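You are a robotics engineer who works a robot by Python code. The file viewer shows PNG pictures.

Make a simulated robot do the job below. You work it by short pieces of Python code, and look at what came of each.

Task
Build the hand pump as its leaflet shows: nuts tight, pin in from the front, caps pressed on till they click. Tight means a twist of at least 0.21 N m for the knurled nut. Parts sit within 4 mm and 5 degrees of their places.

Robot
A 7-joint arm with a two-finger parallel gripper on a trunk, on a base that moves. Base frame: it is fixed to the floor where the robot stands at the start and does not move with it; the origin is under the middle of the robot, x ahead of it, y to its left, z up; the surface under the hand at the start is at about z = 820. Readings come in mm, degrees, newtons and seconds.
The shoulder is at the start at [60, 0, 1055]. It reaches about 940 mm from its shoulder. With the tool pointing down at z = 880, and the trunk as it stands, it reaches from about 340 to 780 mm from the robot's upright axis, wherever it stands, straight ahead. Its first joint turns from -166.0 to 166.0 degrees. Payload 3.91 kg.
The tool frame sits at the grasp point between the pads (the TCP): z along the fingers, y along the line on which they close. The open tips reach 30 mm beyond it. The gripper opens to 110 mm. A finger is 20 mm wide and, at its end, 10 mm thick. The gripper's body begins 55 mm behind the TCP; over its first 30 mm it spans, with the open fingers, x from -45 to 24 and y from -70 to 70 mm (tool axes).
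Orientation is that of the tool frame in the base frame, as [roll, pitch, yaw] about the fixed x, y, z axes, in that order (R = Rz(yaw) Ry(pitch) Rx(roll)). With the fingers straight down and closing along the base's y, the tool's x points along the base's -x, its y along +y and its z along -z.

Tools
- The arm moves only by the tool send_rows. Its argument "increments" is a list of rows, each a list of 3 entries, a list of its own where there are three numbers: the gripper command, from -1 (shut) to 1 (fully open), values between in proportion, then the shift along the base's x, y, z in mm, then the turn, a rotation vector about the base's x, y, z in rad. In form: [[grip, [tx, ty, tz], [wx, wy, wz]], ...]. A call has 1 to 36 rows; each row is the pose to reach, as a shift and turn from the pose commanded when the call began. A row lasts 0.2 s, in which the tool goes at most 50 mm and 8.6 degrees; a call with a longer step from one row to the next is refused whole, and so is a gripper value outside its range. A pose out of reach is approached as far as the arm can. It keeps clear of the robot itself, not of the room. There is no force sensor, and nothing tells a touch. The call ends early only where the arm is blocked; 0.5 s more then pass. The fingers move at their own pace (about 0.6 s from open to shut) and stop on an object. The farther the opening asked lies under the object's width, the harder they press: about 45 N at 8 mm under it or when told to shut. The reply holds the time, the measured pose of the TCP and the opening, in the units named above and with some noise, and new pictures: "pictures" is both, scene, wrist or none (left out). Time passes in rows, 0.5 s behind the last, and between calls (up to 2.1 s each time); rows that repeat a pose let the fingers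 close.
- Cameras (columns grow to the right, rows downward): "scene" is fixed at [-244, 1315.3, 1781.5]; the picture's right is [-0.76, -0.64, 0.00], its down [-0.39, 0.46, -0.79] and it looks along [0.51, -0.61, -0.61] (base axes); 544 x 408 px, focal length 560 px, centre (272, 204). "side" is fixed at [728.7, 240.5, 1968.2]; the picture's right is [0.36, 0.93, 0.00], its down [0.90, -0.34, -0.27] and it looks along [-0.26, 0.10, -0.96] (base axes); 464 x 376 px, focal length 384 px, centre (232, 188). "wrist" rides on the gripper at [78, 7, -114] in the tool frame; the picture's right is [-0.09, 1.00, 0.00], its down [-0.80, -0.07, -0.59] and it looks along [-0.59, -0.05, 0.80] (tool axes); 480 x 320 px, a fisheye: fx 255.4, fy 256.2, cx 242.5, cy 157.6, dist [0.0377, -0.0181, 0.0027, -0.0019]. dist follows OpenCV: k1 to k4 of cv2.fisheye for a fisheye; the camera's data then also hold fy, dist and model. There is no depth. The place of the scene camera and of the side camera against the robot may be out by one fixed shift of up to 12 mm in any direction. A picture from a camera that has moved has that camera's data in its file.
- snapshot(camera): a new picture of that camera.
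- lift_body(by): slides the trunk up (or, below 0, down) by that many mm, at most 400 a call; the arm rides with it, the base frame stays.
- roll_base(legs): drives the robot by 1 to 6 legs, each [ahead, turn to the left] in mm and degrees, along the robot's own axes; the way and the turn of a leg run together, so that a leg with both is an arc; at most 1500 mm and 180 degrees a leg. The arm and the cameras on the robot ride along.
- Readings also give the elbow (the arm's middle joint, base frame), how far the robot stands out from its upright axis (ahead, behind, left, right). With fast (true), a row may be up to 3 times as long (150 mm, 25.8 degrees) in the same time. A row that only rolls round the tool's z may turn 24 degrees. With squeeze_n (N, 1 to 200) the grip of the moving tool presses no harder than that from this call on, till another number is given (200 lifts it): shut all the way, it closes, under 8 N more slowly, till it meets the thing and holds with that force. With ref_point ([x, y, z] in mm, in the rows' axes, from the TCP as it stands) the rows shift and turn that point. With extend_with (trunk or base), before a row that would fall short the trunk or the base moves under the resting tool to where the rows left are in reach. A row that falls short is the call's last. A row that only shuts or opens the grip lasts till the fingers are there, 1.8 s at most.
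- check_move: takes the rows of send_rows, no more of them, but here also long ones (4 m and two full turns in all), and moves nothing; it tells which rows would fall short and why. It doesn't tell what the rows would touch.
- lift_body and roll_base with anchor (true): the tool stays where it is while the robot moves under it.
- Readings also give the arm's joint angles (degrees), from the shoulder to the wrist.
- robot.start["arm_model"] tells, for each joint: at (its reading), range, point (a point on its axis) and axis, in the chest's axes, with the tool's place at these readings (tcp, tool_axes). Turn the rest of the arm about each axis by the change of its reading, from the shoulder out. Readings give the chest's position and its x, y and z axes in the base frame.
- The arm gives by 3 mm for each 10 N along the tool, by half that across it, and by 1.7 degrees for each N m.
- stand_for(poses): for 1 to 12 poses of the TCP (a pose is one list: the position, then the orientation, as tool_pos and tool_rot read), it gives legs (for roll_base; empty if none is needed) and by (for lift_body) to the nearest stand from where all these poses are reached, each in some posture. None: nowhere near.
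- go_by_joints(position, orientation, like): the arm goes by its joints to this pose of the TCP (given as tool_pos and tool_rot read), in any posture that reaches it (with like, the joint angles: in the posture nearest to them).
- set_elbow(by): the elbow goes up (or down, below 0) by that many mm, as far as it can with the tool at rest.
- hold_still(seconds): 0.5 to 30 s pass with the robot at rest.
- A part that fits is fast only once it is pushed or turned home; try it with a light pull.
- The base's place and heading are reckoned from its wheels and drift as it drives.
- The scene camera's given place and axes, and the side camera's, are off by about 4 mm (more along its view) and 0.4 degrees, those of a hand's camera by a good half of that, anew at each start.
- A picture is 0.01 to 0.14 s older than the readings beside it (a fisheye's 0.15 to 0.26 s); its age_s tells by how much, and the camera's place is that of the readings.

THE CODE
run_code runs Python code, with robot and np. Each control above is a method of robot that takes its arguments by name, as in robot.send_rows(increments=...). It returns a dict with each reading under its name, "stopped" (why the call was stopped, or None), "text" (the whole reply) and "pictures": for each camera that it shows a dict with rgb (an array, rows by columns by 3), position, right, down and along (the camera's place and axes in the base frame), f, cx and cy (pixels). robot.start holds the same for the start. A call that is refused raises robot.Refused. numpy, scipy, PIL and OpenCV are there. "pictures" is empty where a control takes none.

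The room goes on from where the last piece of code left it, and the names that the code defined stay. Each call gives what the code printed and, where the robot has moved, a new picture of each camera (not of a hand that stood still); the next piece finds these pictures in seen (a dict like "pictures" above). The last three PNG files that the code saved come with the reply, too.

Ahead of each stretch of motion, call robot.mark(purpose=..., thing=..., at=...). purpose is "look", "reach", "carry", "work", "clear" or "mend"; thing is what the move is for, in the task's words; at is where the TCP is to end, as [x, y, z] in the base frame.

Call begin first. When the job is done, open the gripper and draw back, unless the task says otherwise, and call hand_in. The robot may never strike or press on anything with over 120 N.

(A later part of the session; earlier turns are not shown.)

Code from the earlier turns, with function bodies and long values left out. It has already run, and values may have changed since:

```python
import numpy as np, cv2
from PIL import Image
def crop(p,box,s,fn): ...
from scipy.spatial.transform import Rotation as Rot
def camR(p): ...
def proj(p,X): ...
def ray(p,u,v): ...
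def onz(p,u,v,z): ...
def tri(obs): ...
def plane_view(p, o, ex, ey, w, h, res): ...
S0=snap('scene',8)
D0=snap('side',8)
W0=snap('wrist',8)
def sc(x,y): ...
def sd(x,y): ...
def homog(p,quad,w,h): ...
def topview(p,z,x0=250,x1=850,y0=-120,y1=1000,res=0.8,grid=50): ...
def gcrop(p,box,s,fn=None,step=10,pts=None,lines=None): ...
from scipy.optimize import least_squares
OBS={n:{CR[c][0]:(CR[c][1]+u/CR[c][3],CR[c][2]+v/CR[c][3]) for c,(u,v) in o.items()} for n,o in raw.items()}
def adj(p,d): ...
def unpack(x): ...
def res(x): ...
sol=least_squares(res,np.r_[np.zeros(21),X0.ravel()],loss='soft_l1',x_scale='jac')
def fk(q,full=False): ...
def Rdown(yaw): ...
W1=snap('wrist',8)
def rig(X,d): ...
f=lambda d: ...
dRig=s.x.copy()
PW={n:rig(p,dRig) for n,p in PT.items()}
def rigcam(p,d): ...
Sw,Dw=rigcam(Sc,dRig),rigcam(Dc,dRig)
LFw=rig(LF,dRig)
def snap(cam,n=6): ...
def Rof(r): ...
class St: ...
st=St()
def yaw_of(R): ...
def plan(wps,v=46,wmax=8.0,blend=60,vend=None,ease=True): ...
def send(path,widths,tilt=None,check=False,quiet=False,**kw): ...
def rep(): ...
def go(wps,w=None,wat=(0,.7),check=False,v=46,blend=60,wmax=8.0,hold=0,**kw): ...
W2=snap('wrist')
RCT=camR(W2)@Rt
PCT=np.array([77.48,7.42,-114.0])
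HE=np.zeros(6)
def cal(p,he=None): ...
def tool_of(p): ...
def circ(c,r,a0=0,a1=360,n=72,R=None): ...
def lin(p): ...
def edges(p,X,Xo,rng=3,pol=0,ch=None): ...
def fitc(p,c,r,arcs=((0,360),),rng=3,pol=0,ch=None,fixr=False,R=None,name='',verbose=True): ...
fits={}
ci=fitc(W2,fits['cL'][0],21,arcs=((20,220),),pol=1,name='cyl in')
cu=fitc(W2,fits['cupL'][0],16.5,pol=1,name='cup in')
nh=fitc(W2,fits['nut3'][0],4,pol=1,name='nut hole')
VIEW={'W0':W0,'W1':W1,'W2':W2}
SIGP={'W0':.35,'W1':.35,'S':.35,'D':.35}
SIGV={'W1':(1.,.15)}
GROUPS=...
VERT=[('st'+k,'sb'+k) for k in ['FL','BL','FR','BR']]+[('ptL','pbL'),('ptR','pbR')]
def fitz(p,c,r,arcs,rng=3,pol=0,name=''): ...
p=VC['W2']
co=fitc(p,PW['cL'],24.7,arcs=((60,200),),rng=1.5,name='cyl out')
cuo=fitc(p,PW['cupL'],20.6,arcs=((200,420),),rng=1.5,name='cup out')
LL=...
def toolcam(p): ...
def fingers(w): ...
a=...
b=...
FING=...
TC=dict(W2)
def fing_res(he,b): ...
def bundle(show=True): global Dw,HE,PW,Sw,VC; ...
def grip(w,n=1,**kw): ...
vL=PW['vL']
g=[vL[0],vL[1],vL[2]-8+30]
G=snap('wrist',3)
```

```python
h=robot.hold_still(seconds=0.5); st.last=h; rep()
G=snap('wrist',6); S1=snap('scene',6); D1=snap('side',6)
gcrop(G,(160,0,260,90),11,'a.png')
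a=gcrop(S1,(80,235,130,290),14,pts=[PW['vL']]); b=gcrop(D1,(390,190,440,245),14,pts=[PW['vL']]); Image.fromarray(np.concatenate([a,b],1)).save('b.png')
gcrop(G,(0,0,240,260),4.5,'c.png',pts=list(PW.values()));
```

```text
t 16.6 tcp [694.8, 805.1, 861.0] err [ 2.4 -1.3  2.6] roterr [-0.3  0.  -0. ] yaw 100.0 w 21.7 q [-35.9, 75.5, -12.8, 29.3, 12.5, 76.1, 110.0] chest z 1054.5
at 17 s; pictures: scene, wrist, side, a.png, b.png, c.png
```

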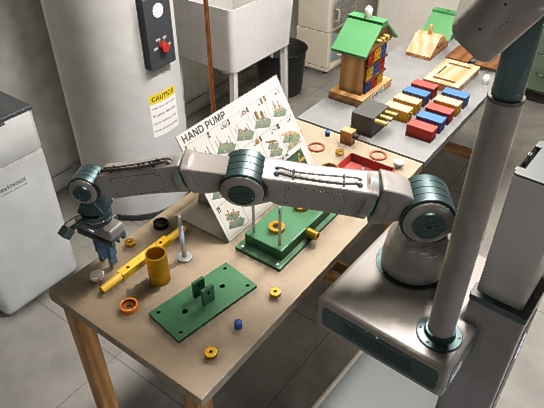

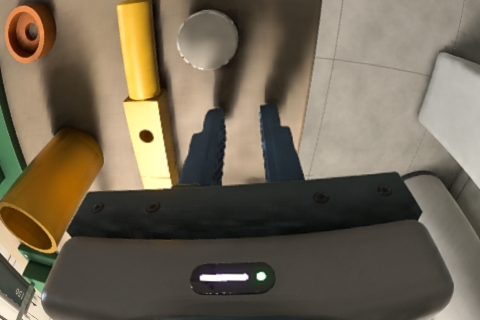

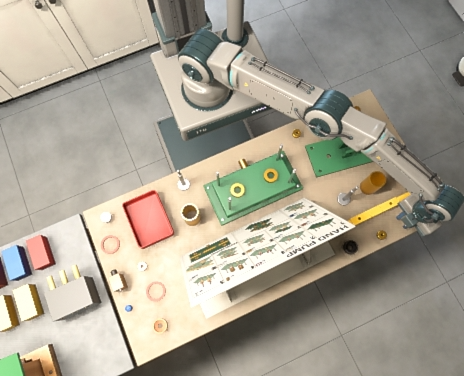

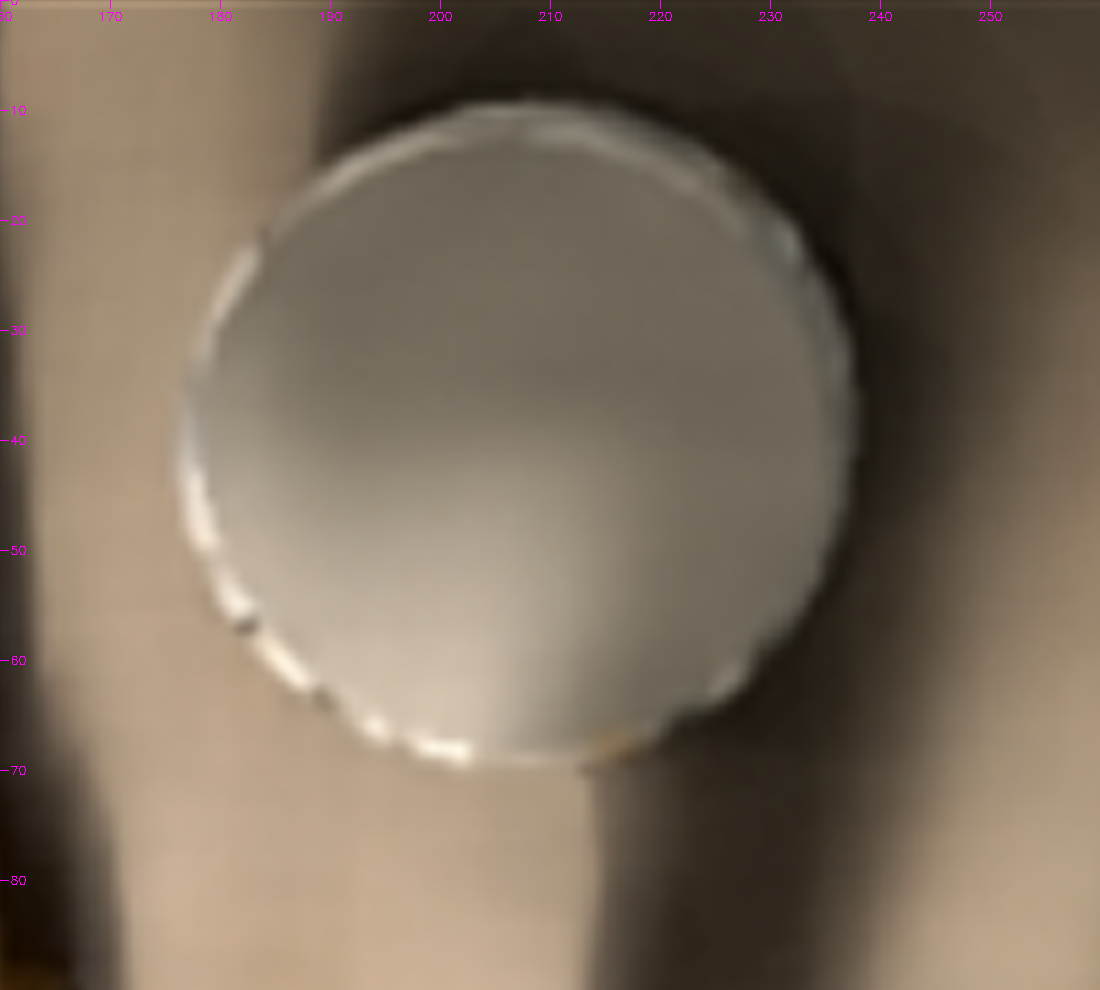

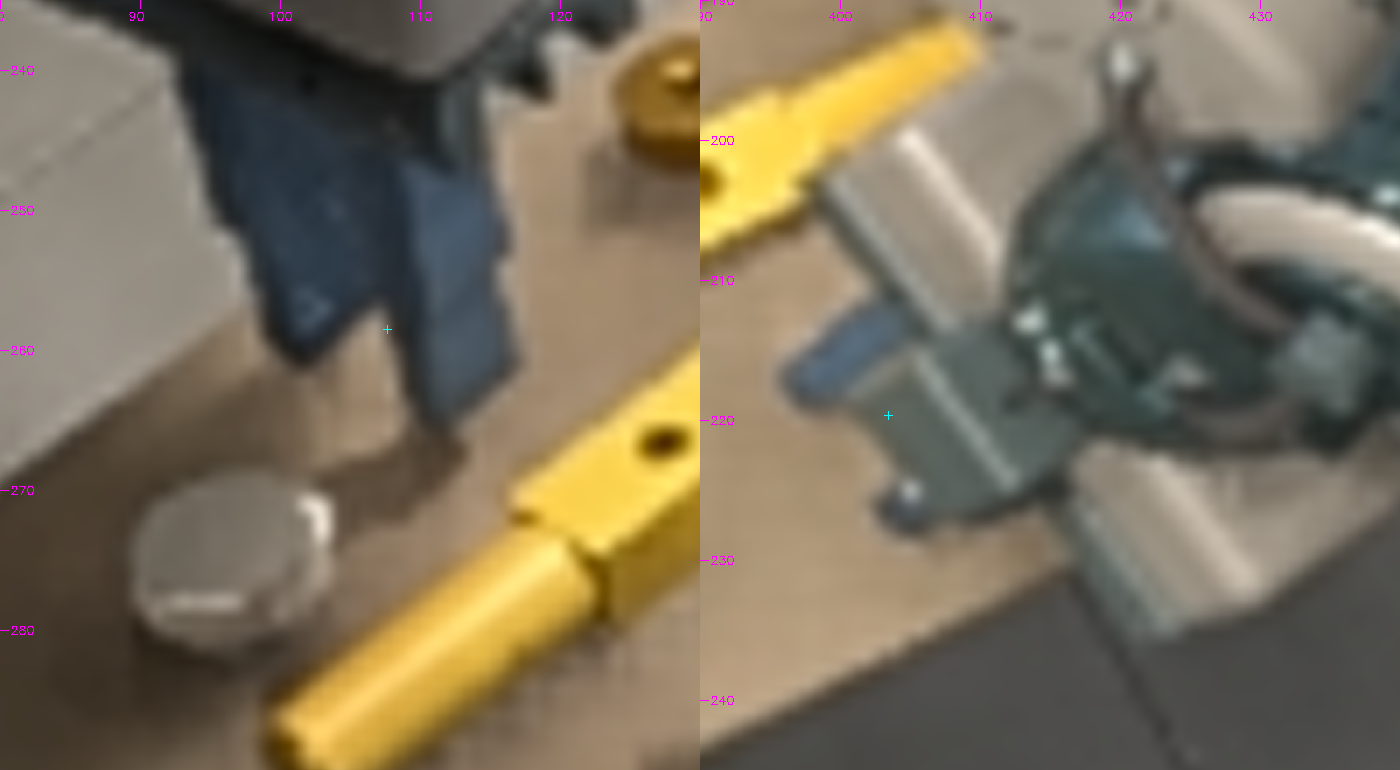

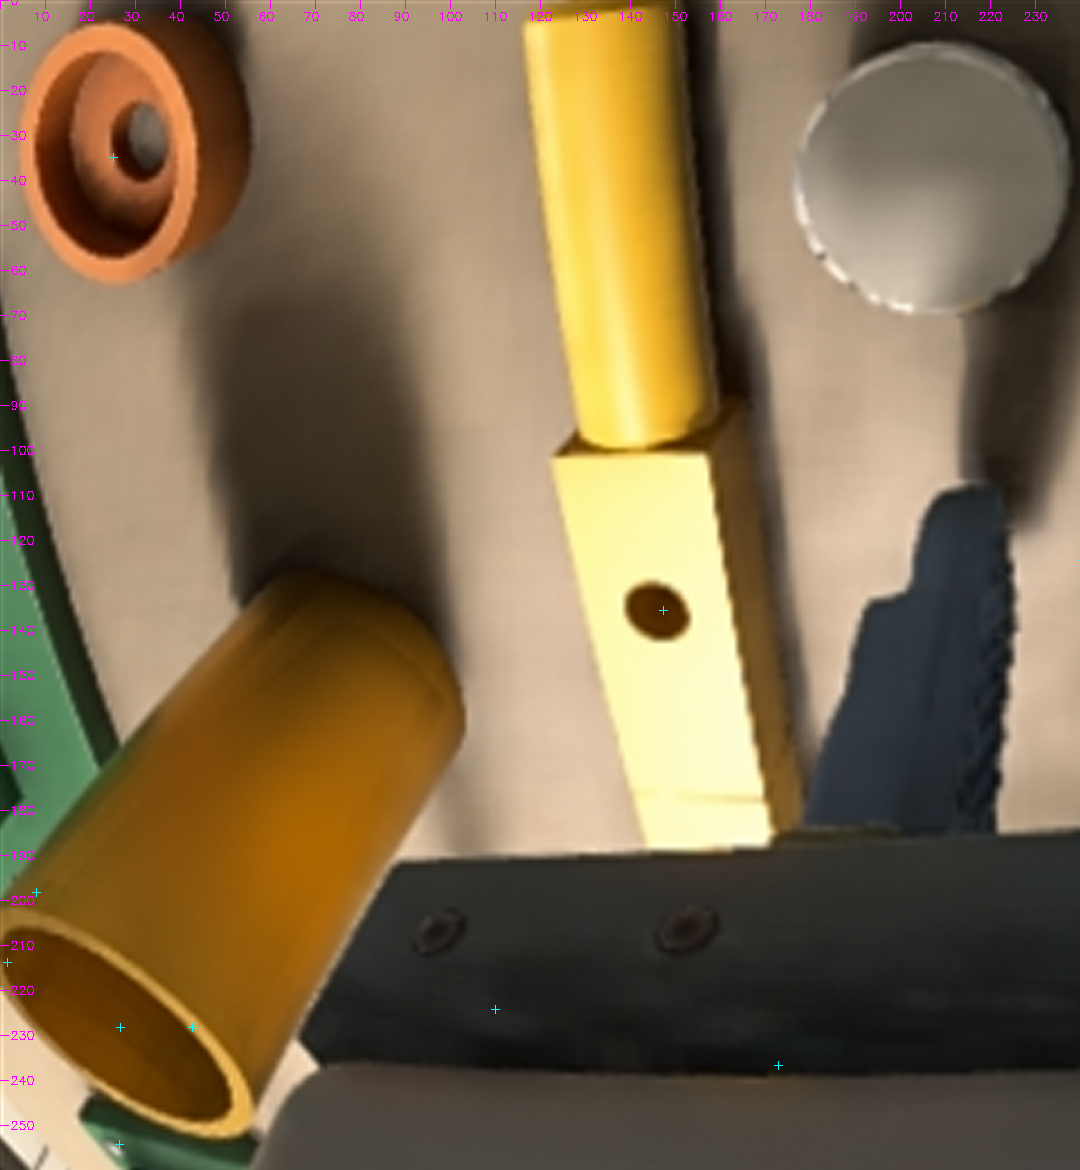

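```python
P_,R_=tool_of(G); print(P_,Rot.from_matrix(R_).as_euler('xyz',degrees=True),h['tool_pos'],h['tool_rot'],G['position'],seen['wrist']['position'])
Pf,Rf=fk(h['joint angles']); CA=np.array(h['chest axes']).T; print('fk',CA@Pf+h['chest position'])
p=cal(G)
f1=fitc(p,PW['lvL'],4.8,pol=1,name='lvL'); f2=fitc(p,PW['cupL'],16.35,pol=1,name='cup'); print(PW['lvL'],PW['cupL'])
c0=onz(p,207,40,836.4); f3=fitc(p,c0,15.7,arcs=((0,360),),rng=2,name='valve')
for z in (832,834,836,838,840):
    print(z,fitc(p,onz(p,207,40,z),15.7,rng=2,verbose=False),fitc(VC['W2'],onz(VC['W2'],245.5,95,z),16,pol=-1,verbose=False)[1])
c=f3[0]
L=[circ(c,15.8),circ(c-[0,0,8],15.8,90,270),circ([c[0],c[1],819],9.5,90,270)]
a=gcrop(S1,(84,262,110,288),25,lines=L)
c=PW['vR'];L=[circ(c,15.8),circ(c-[0,0,8],15.8,30,210),circ([c[0],c[1],819],9.5,30,210)]
S0w=dict(Sw); S0w['rgb']=S0['rgb']
b=gcrop(S0w,(386,151,412,177),25,lines=L); Image.fromarray(np.concatenate([a,b],1)).save('a.png')
```

```text
[693.2  805.5  860.02] [-179.94    0.3    99.97] [694.8, 805.1, 861.0] [-179.9, 0.3, 100.0] [687.1 883.7 973.6] [687.1 883.7 973.6]
fk [694.38 804.66 859.36]
lvL c [631.36 793.   837.21] r 4.93 n 73 med 0.07
cup c [540.99 865.4  830.93] r 16.39 n 72 med 0.09
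[632.17 794.36 837.21] [542.43 866.21 830.93]
valve c [670.91 855.51 836.4 ] r 15.99 n 63 med 0.3
832 (array([670.38, 854.65, 832.  ]), np.float64(16.507039424243835)) 16.329253813141584
834 (array([670.61, 855.03, 834.  ]), np.float64(16.27910771433513)) 16.163055529048073
836 (array([670.86, 855.43, 836.  ]), np.float64(16.039984951108195)) 15.996854397804539
838 (array([670.86, 855.8 , 838.  ]), np.float64(15.927808032658772)) 15.830653335567733
840 (array([671.27, 856.23, 840.  ]), np.float64(15.598255326986328)) 15.664455430969738
at 17 s; pictures: a.png
```

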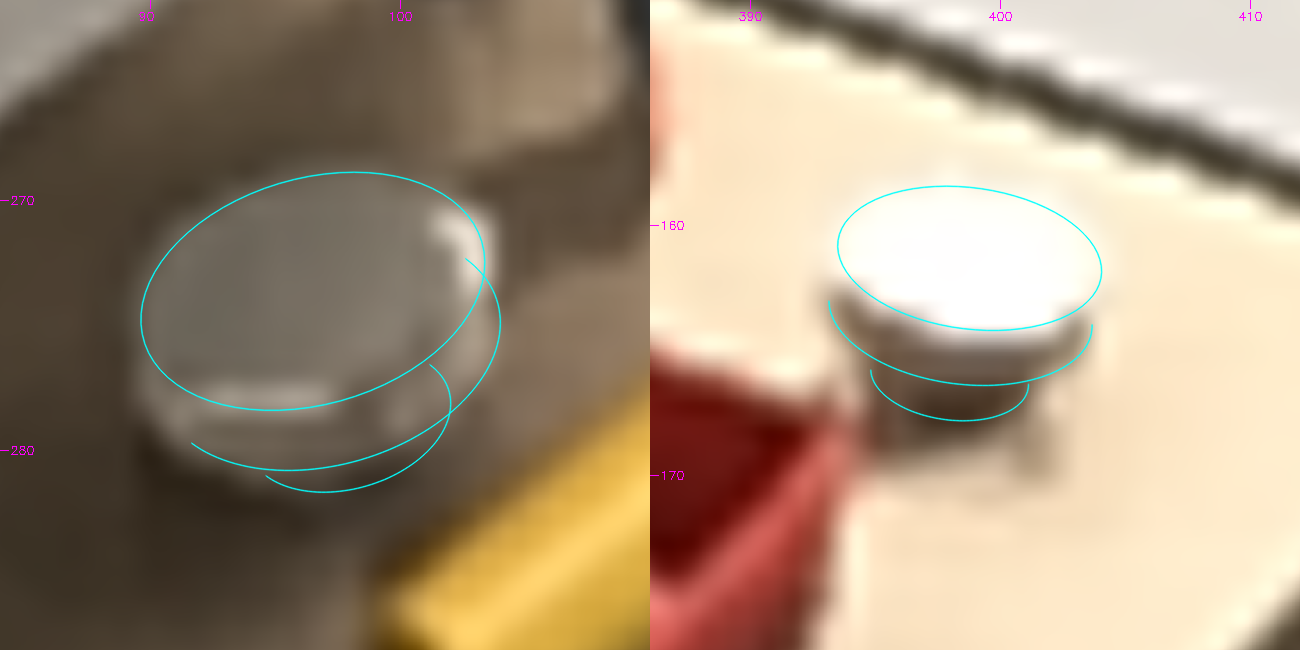

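```python
vL2=f3[0]+[0.8,0.8,0]
st.P=st.P+[1.4,-0.9,1.3]   # the middle of the offsets read so far
robot.mark(purpose='mend',thing='white valve',at=[671,856,915])
go([([st.P[0]-3,st.P[1],895],None),([vL2[0]-22,vL2[1],915],160)],w=50,blend=30,wat=(.2,1))
b0=np.array(st.last['robot x, y, heading']); c0_=np.array(st.last['chest position'])
r=robot.roll_base(legs=[[22,0]]); print(r['text'])
b1=np.array(r['robot x, y, heading'])
h=robot.hold_still(seconds=0.5); print(h['tool_pos'],h['tool_rot'],h['robot x, y, heading'],h['chest position'],h['joint angles'])
W3=snap('wrist'); print(tool_of(W3)[0])
gcrop(W3,(0,0,480,200),3,'a.png',pts=list(PW.values())+[vL2],step=20);
```

```text
t 18.7 tcp [648.2, 856.2, 915.3] err [-1.5 -0.1  0.3] roterr [-0.2 -0.5 -0.1] yaw 160.0 w 50.1 q [-39.5, 68.0, -4.8, 35.1, 4.2, 76.7, 57.5] chest z 1054.5
t: 19.8
tool_pos: [671.4, 854.5, 915.1]
tool_rot: [-180.0, 0.4, 159.7]
gripper_width: 50.1
joint angles: [-39.5, 68.0, -4.8, 35.1, 4.2, 76.7, 57.6]
elbow: [390.7, 644.0, 1162.8]
trunk travel left (down, up): [-500.0, 110.0]
robot x, y, heading: [51.3, 407.3, 0.5]
stands out: [679.0, 253.0, 503.0, 258.0]
chest position: [50.3, 408.6, 1055.6]
chest axes: [[1.0, 0.0092, -0.0004], [-0.0092, 1.0, -0.0003], [0.0004, 0.0003, 1.0]]
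[670.7, 854.7, 914.7] [-180.0, 0.4, 159.7] [51.2, 407.3, 0.5] [49.9, 408.5, 1055.6] [-39.5, 68.0, -4.8, 35.1, 4.2, 76.7, 57.6]
[671.83 853.58 915.6 ]
at 20 s; pictures: scene, wrist, side, a.png
```

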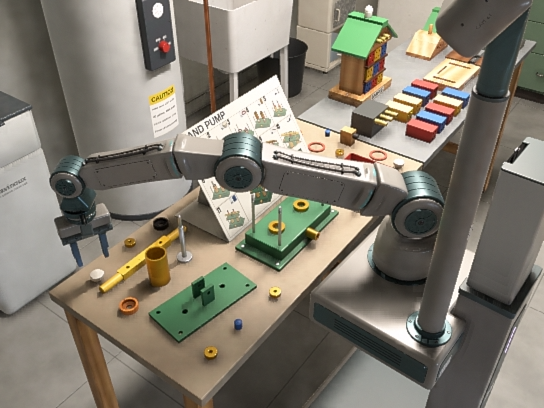

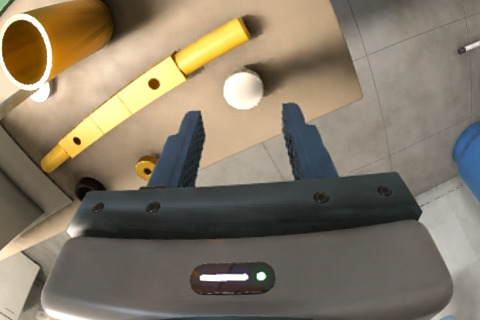

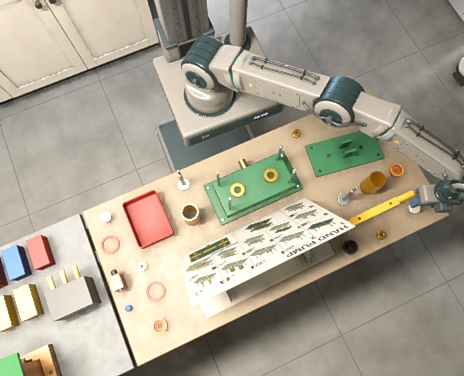

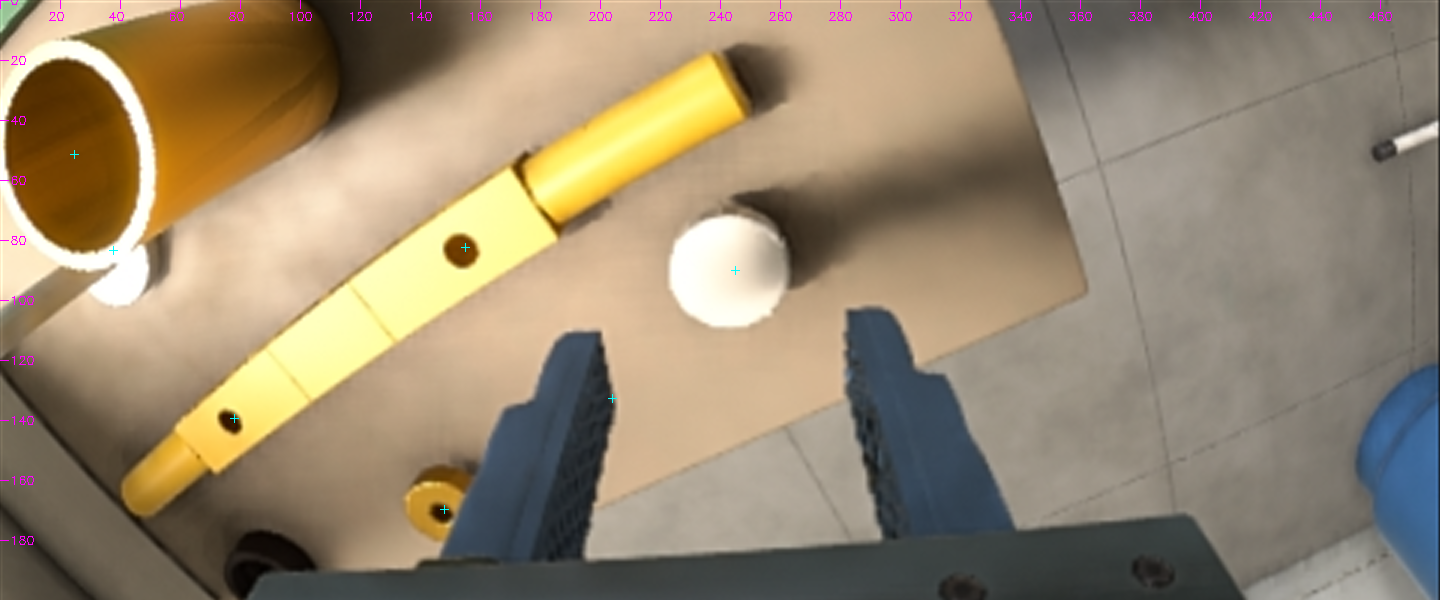

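```python
def posed(p,P,R):
    """camera of picture p with the tool at P,R (calibrated)"""
    q=dict(p); q['position']=np.asarray(P)+R@PCT; q['right'],q['down'],q['along']=RCT@R.T; return cal(q)
st.P=st.P+[22,0.2,0]; st.last=h
# undo most of my earlier tilt correction, which followed reading noise
st.R=Rot.from_rotvec(np.radians([-0.15,-0.15,-0.1])).as_matrix()@st.R
print(st.P)
p=posed(W3,st.P,st.R)
fv=fitc(p,onz(p,243,90,836.4),16,pol=-1,name='valve')
f1=fitc(p,onz(p,153.7,83.5,837.2),4.8,pol=1,name='lvL'); f2=fitc(p,onz(p,76.7,140.5,837.2),4.8,pol=1,name='lvR'); f4=fitc(p,onz(p,26,52,902.5),21.4,pol=1,name='cL'); f5=fitc(p,onz(p,147,170,830.8),4,pol=1,name='nut3')
print(PW['lvL'],PW['lvR'],PW['cL'],PW['nut3'])
gcrop(p,(0,0,300,200),4.5,'a.png',lines=[circ(*f) for f in(fv,f1,f2,f4,f5)])
g=[fv[0][0],fv[0][1],854.5]
robot.mark(purpose='mend',thing='white valve',at=[float(a) for a in g])
go([([g[0],g[1],890],None),(g,160)],w=44,v=22,blend=15,hold=1)
G2=snap('wrist'); p=posed(G2,st.P,st.R)
fv2=fitc(p,fv[0],16,name='valve',arcs=((100,220),(280,400))); gcrop(p,(180,60,310,180),8,'b.png',lines=[circ(*fv2)]);
```

```text
[671.71 856.51 915.  ]
valve c [672.04 856.81 836.4 ] r 16.06 n 73 med 0.19
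lvL c [633.42 795.18 837.2 ] r 4.85 n 73 med 0.08
lvR c [640.34 684.79 837.2 ] r 4.68 n 73 med 0.05
cL c [558.48 761.87 902.5 ] r 21.27 n 73 med 0.08
nut3 c [709.04 728.14 830.8 ] r 4.08 n 73 med 0.07
[632.17 794.36 837.21] [638.94 684.63 837.22] [557.52 761.85 902.59] [707.33 727.16 830.78]
t 21.7 tcp [672.6, 855.2, 852.8] err [ 0.6 -1.6 -1.7] roterr [-0.1 -0.4 -0.3] yaw 160.0 w 43.5 q [-39.6, 72.2, -4.7, 36.6, 4.3, 71.1, 57.6] chest z 1055.6
valve c [673.4  857.21 836.4 ] r 16.17 n 48 med 0.16
at 22 s; pictures: scene, wrist, side, a.png, b.png
```

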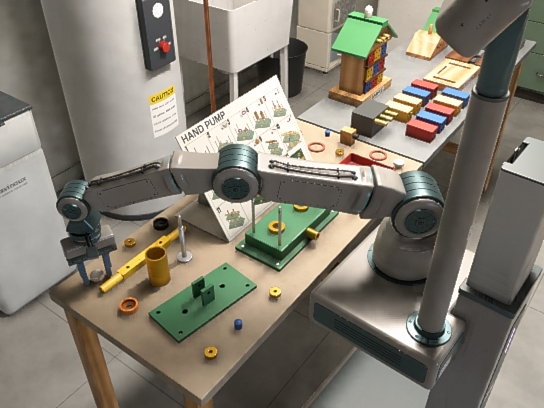

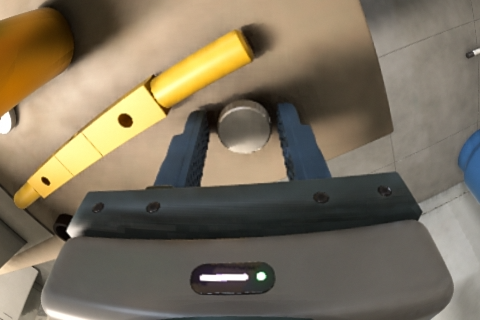

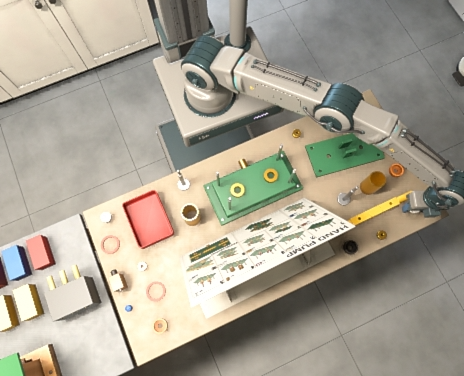

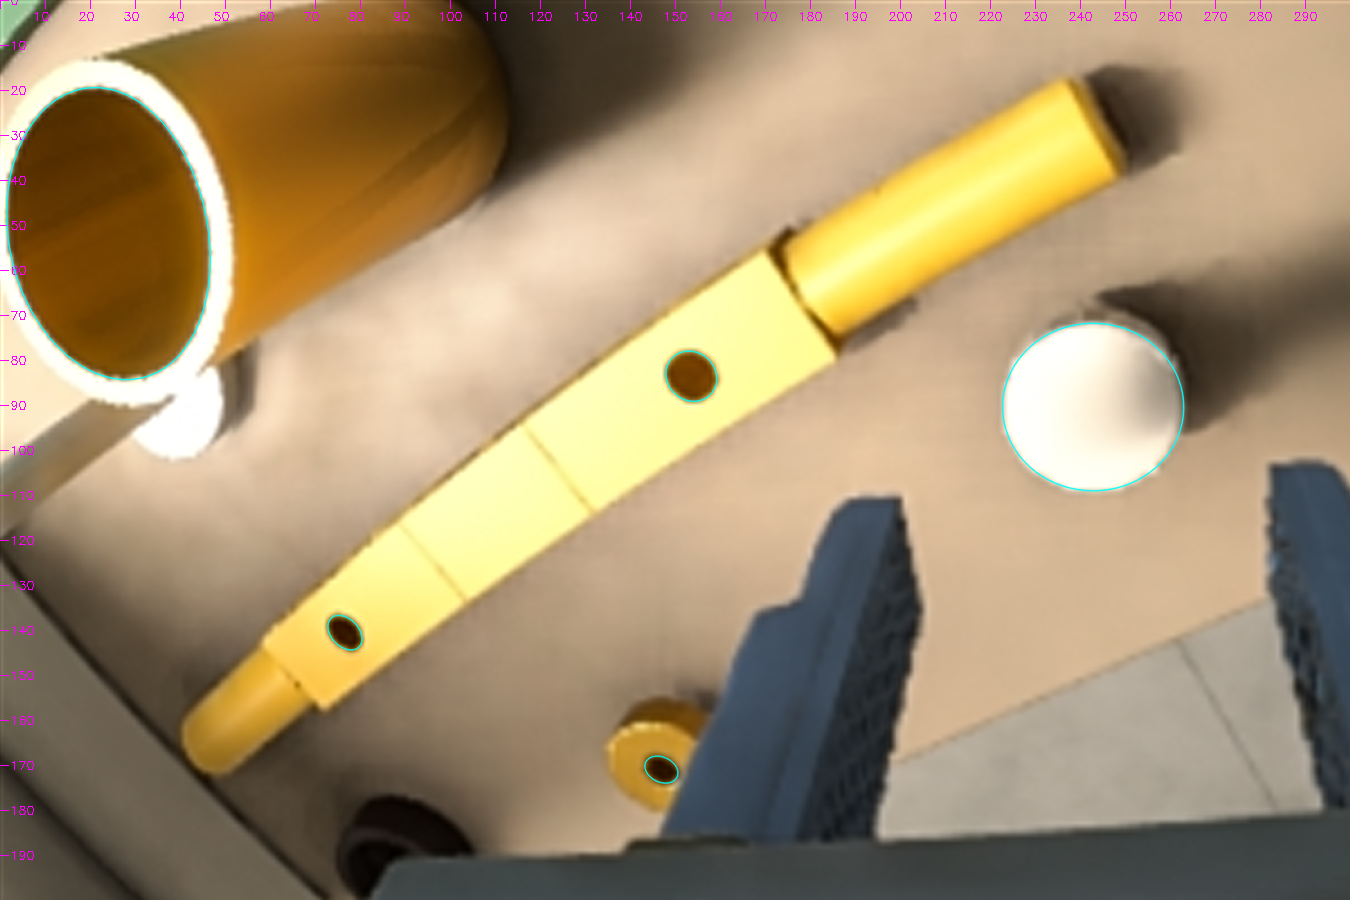

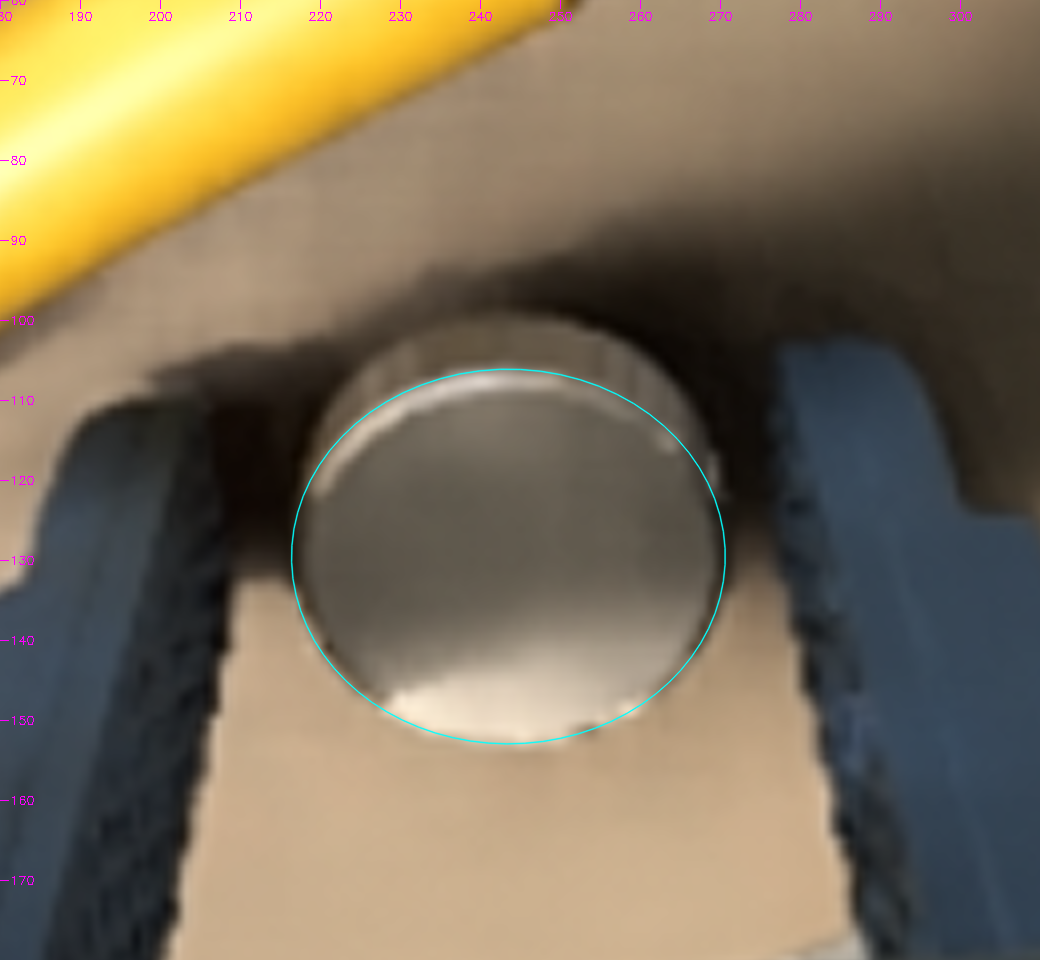

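```python
grip(0,squeeze_n=12)
G3=snap('wrist'); p=posed(G3,st.P,st.R)
gcrop(p,(180,60,310,180),8,'a.png',lines=[circ(*fv2)]); print(st.last['text'])
```

```text
t 23.1 tcp [672.1, 854.5, 853.6] err [ 0.1 -2.3 -0.9] roterr [-0.1 -0.4 -0.4] yaw 160.0 w 30.8 q [-39.5, 72.0, -4.7, 37.0, 4.3, 70.9, 57.5] chest z 1055.7
t: 23.1
tool_pos: [672.1, 854.5, 853.6]
tool_rot: [-180.0, 0.4, 159.6]
gripper_width: 30.8
joint angles: [-39.5, 72.0, -4.7, 37.0, 4.3, 70.9, 57.5]
elbow: [398.9, 647.9, 1134.2]
joints allow a turn about the tool's z of: [120.0, -240.0]
trunk travel left (down, up): [-500.0, 110.0]
robot x, y, heading: [51.2, 407.3, 0.5]
stands out: [678.0, 253.0, 503.0, 258.0]
chest position: [49.9, 408.5, 1055.7]
chest axes: [[1.0, 0.0082, 0.0], [-0.0082, 1.0, -0.0002], [0.0, 0.0002, 1.0]]
at 23 s; pictures: scene, wrist, side, a.png
```

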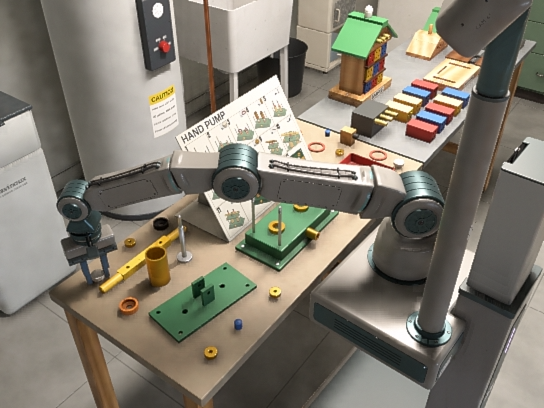

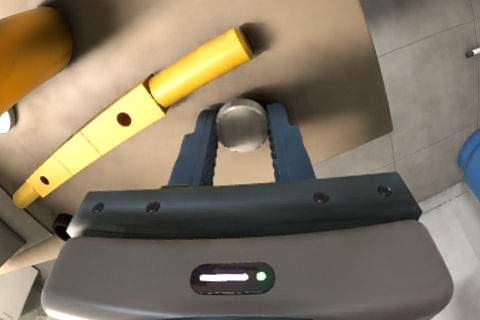

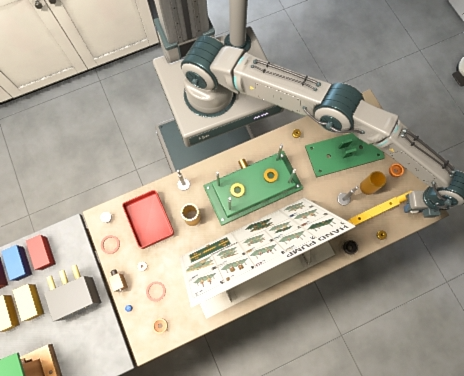

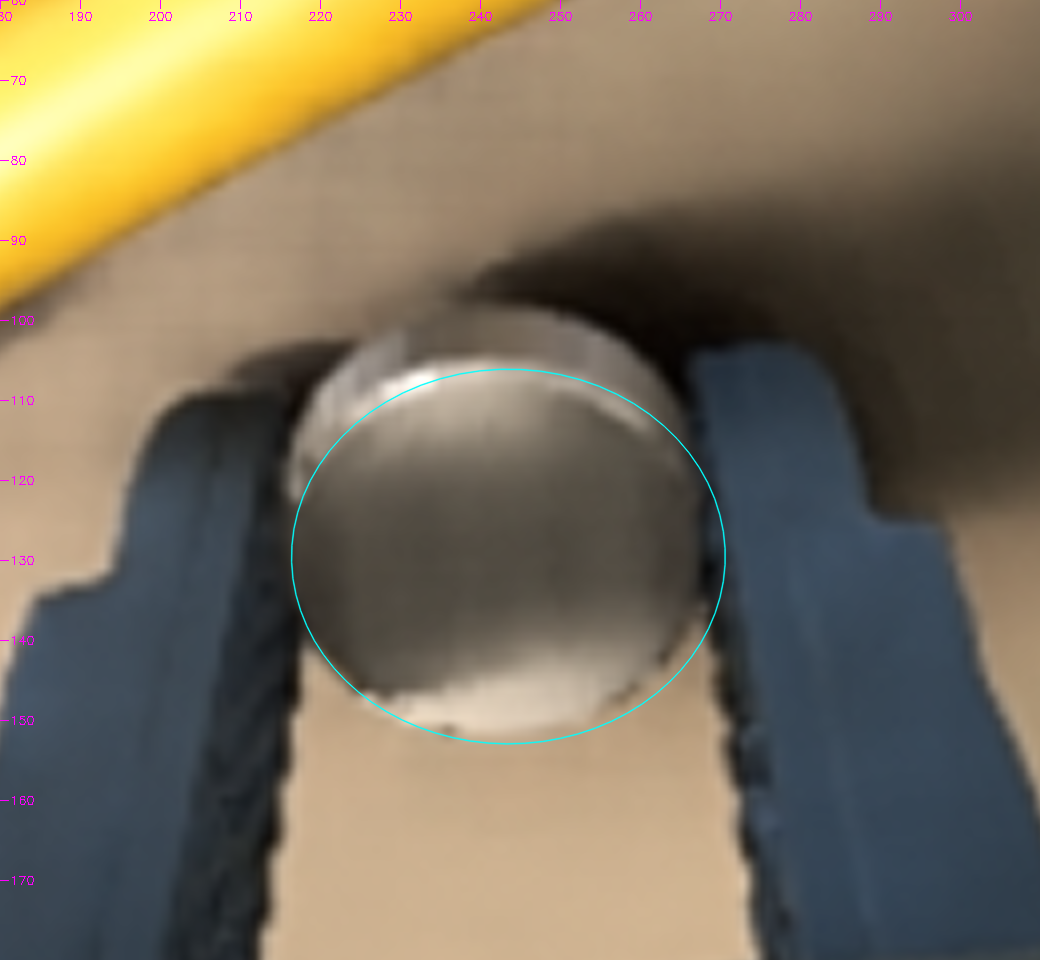

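```python
sL=PW['seatL']
robot.mark(purpose='carry',thing='white valve',at=[float(sL[0]),float(sL[1]),985])
go([([st.P[0]-2,st.P[1]-2,905],160),([580,770,1020],None),([sL[0],sL[1],1045],93),([sL[0],sL[1],985],93)],blend=[35,80,30],hold=1)
W4=snap('wrist'); p=posed(W4,st.P,st.R); print(tool_of(W4)[0])
gcrop(p,(0,0,480,200),3,'a.png',pts=list(PW.values()),step=20)
gcrop(p,(180,30,310,170),8,'b.png');
```

```text
t 26.6 tcp [424.5, 481.9, 984.8] err [-0.3 -1.3 -0.2] roterr [-0.1 -0.2  0. ] yaw 93.0 w 30.8 q [-36.9, 4.8, -25.0, 135.1, 3.0, 40.4, 97.3] chest z 1055.6
[424.81 482.99 985.45]
at 27 s; pictures: scene, wrist, side, a.png, b.png
```

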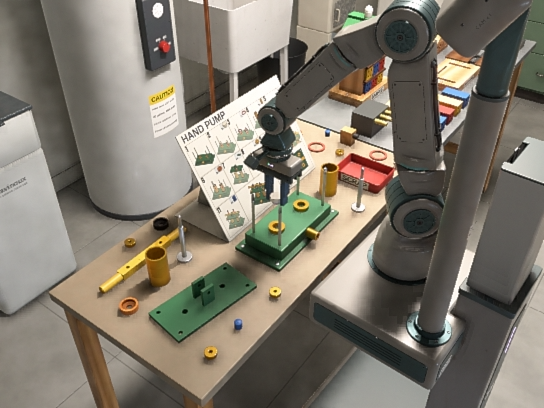

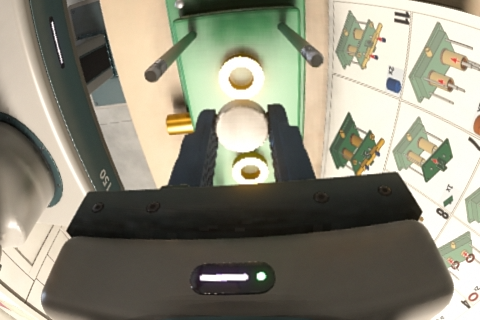

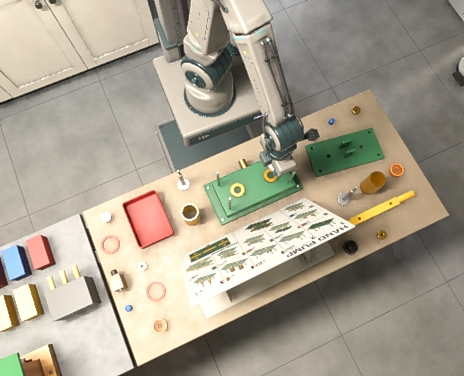

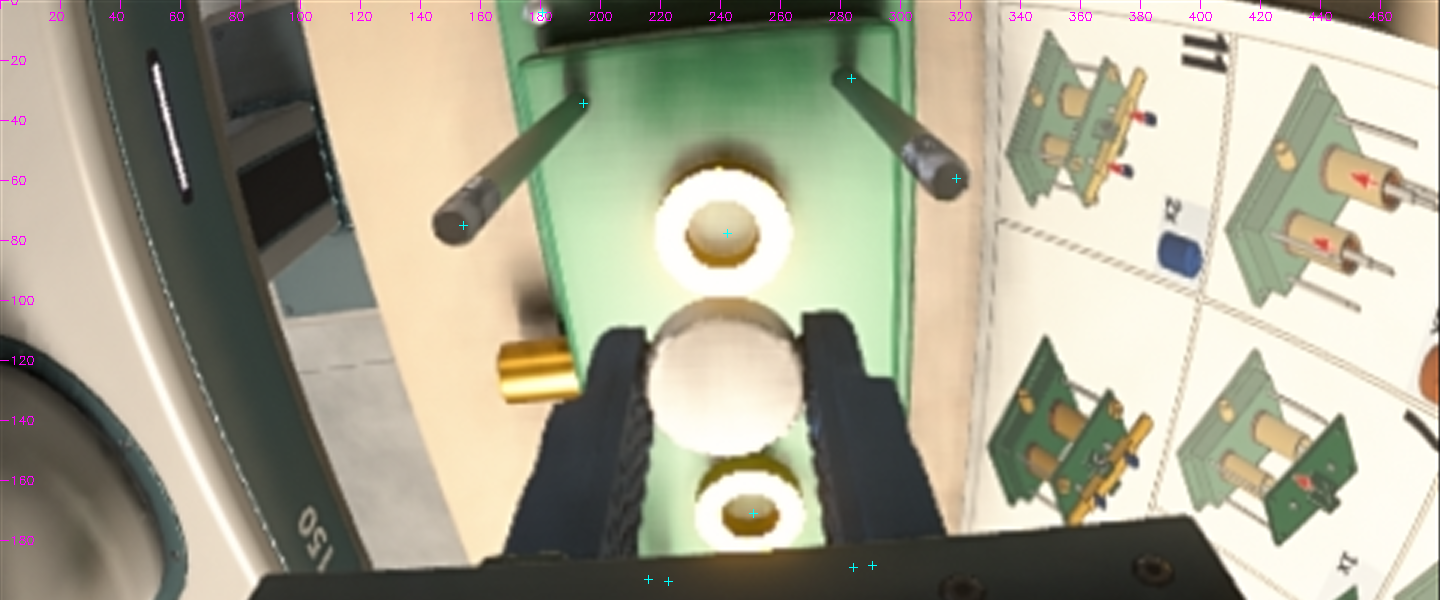

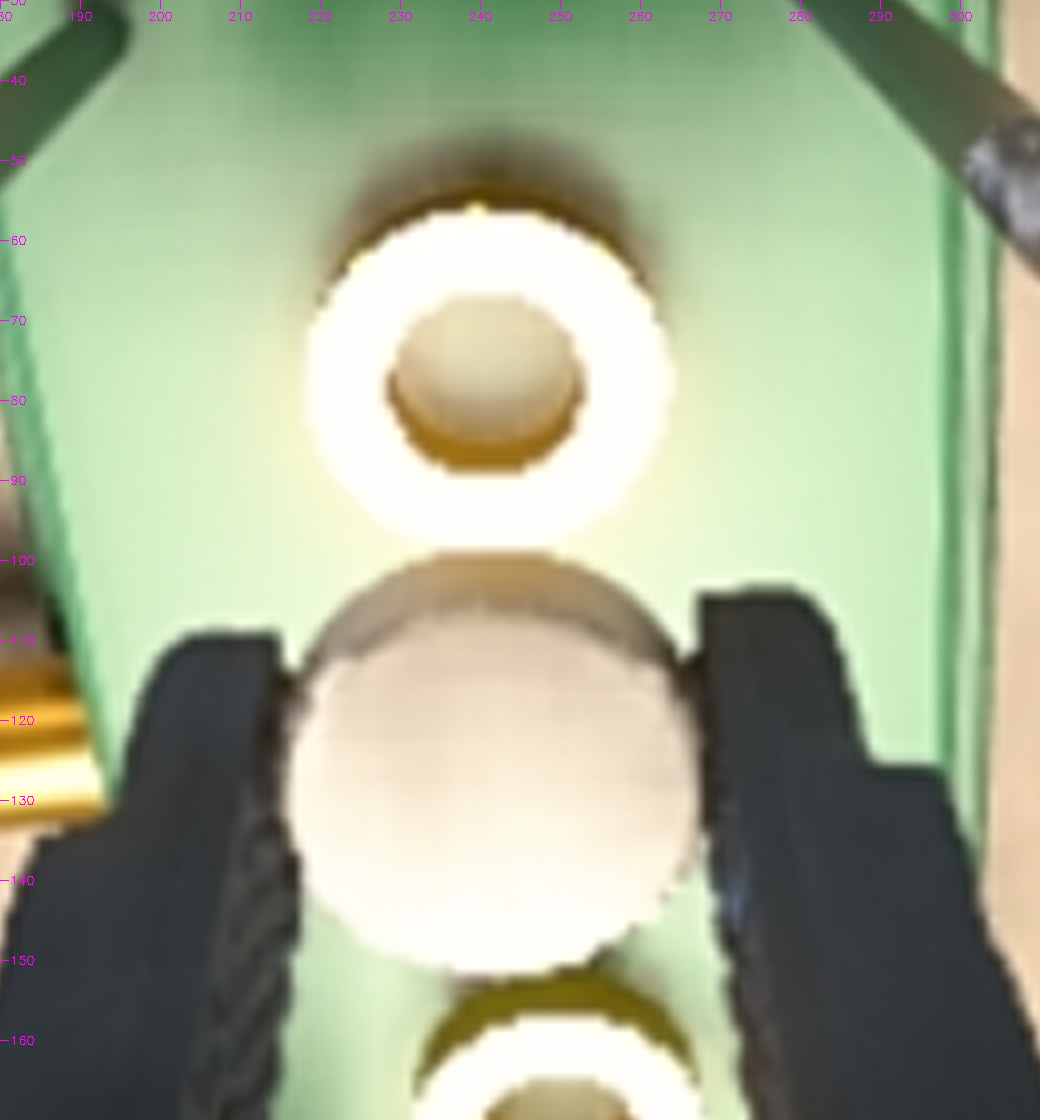

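```python
def leaf(p,fn,res=.3,box=None):
    o=LFw[0]; ex=LFw[1]-LFw[0]; W=np.linalg.norm(ex); ex/=W; ey=LFw[3]-LFw[0]; H=np.linalg.norm(ey); ey/=H
    if box is None: box=(0,0,W,H)
    Image.fromarray(plane_view(p,o+ex*box[0]+ey*box[1],ex,ey,box[2]-box[0],box[3]-box[1],res)).save(fn)
p=posed(W4,st.P,st.R); V4=p
leaf(p,'a.png',.2,(0,80,260,305))
si=fitc(p,onz(p,240.8,78,873.3),11,pol=1,name='seatL in'); so=fitc(p,si[0],21,pol=-1,arcs=((-30,210),),name='seatL out')
sr=fitc(p,onz(p,250,171,873.3),11,pol=1,name='seatR in')
s1=fitc(p,onz(p,150.5,76,979.3),3,name='stFL',rng=2); s2=fitc(p,onz(p,315.5,61,979.3),3,name='stBL',rng=2)
print(PW['seatL'],PW['seatR'],PW['stFL'],PW['stBL'])
vt=fitc(p,[*st.P[:2],st.P[2]-18.1],15.8,arcs=((200,340),),fixr=True,name='valve top',rng=2.5)
vb=fitc(p,[*st.P[:2],st.P[2]-28],15.8,arcs=((30,150),),fixr=True,name='valve bottom',rng=2.5)
print(st.P)
gcrop(p,(135,30,335,190),6,'b.png',lines=[circ(*f) for f in(si,so,sr,s1,s2,vt,vb)]);
```

```text
seatL in c [423.4  482.65 873.3 ] r 11.1 n 73 med 0.15
seatL out c [423.43 482.51 873.3 ] r 20.98 n 49 med 0.19
seatR in c [429.68 371.95 873.3 ] r 10.87 n 73 med 0.13
stFL c [380.54 523.55 979.3 ] r 3.12 n 64 med 0.16
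stBL c [462.05 527.91 979.3 ] r 3.14 n 63 med 0.2
[424.76 483.18 873.3 ] [430.91 373.18 873.31] [382.88 523.74 979.4 ] [463.08 528.44 979.39]
valve top c [424.13 482.52 966.9 ] r 15.8 n 28 med 0.27
valve bottom c [424.52 482.91 957.  ] r 15.8 n 25 med 0.14
[424.76 483.18 985.  ]
at 27 s; pictures: a.png, b.png
```

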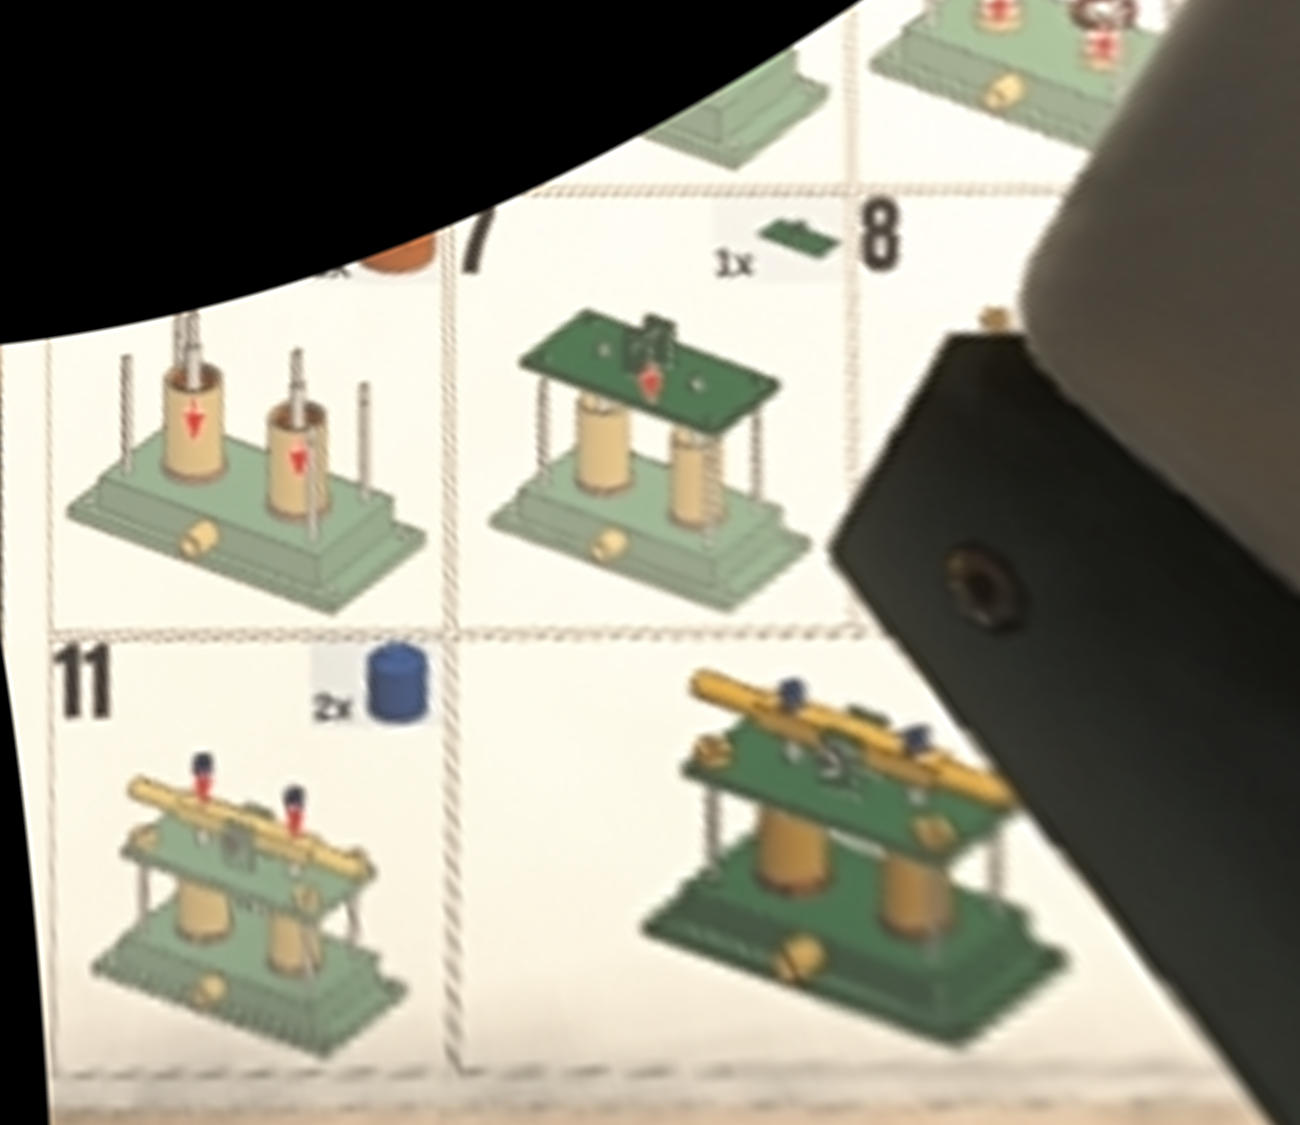

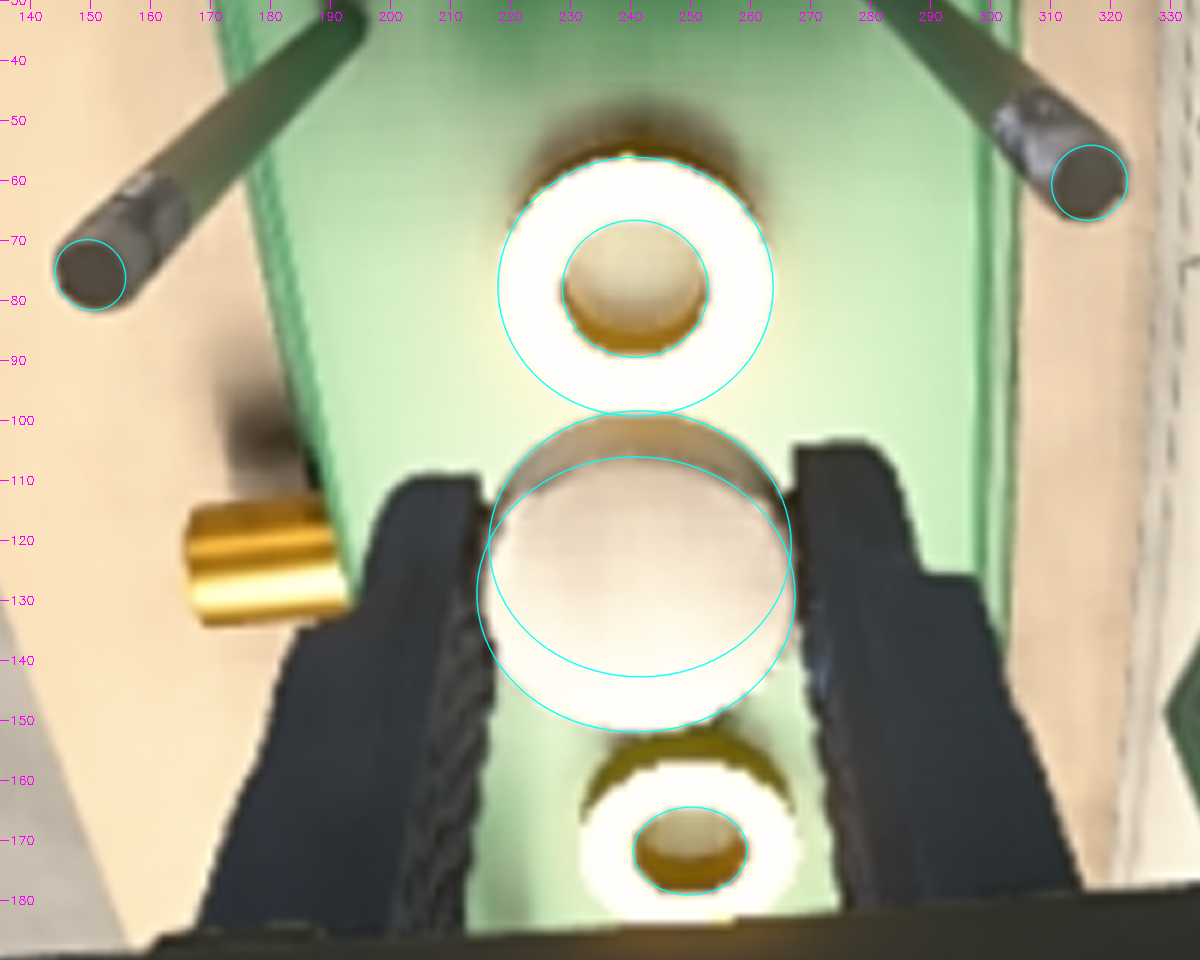

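```python
tg=np.array([423.9,483.0])
robot.mark(purpose='carry',thing='white valve',at=[423.9,483.0,906])
go([([*tg,918],93)],v=25,hold=1)
W5=snap('wrist'); p=posed(W5,st.P,st.R); V5=p; print(tool_of(W5)[0])
so5=fitc(p,[423.4,483,875],20.8,pol=-1,arcs=((20,160),),fixr=True,name='seatL out')
vb=fitc(p,[*st.P[:2],st.P[2]-27],15.8,arcs=((30,150),),fixr=True,name='valve bottom',rng=2.5)
gcrop(p,(0,0,480,200),3,'a.png',pts=list(PW.values()),step=20)
gcrop(p,(180,60,310,190),8,'b.png',lines=[circ(*so5),circ(*vb)]);
```

```text
t 28.0 tcp [423.3, 480.9, 917.7] err [-0.6 -2.1 -0.3] roterr [-0.1 -0.2  0. ] yaw 93.0 w 30.8 q [-33.2, 14.3, -22.3, 139.0, 11.3, 28.0, 89.0] chest z 1055.6
[423.49 482.15 919.11]
seatL out c [422.16 484.1  875.  ] r 20.8 n 12 med 0.45
valve bottom c [423.67 483.2  891.  ] r 15.8 n 23 med 0.09
at 28 s; pictures: scene, wrist, side, a.png, b.png
```

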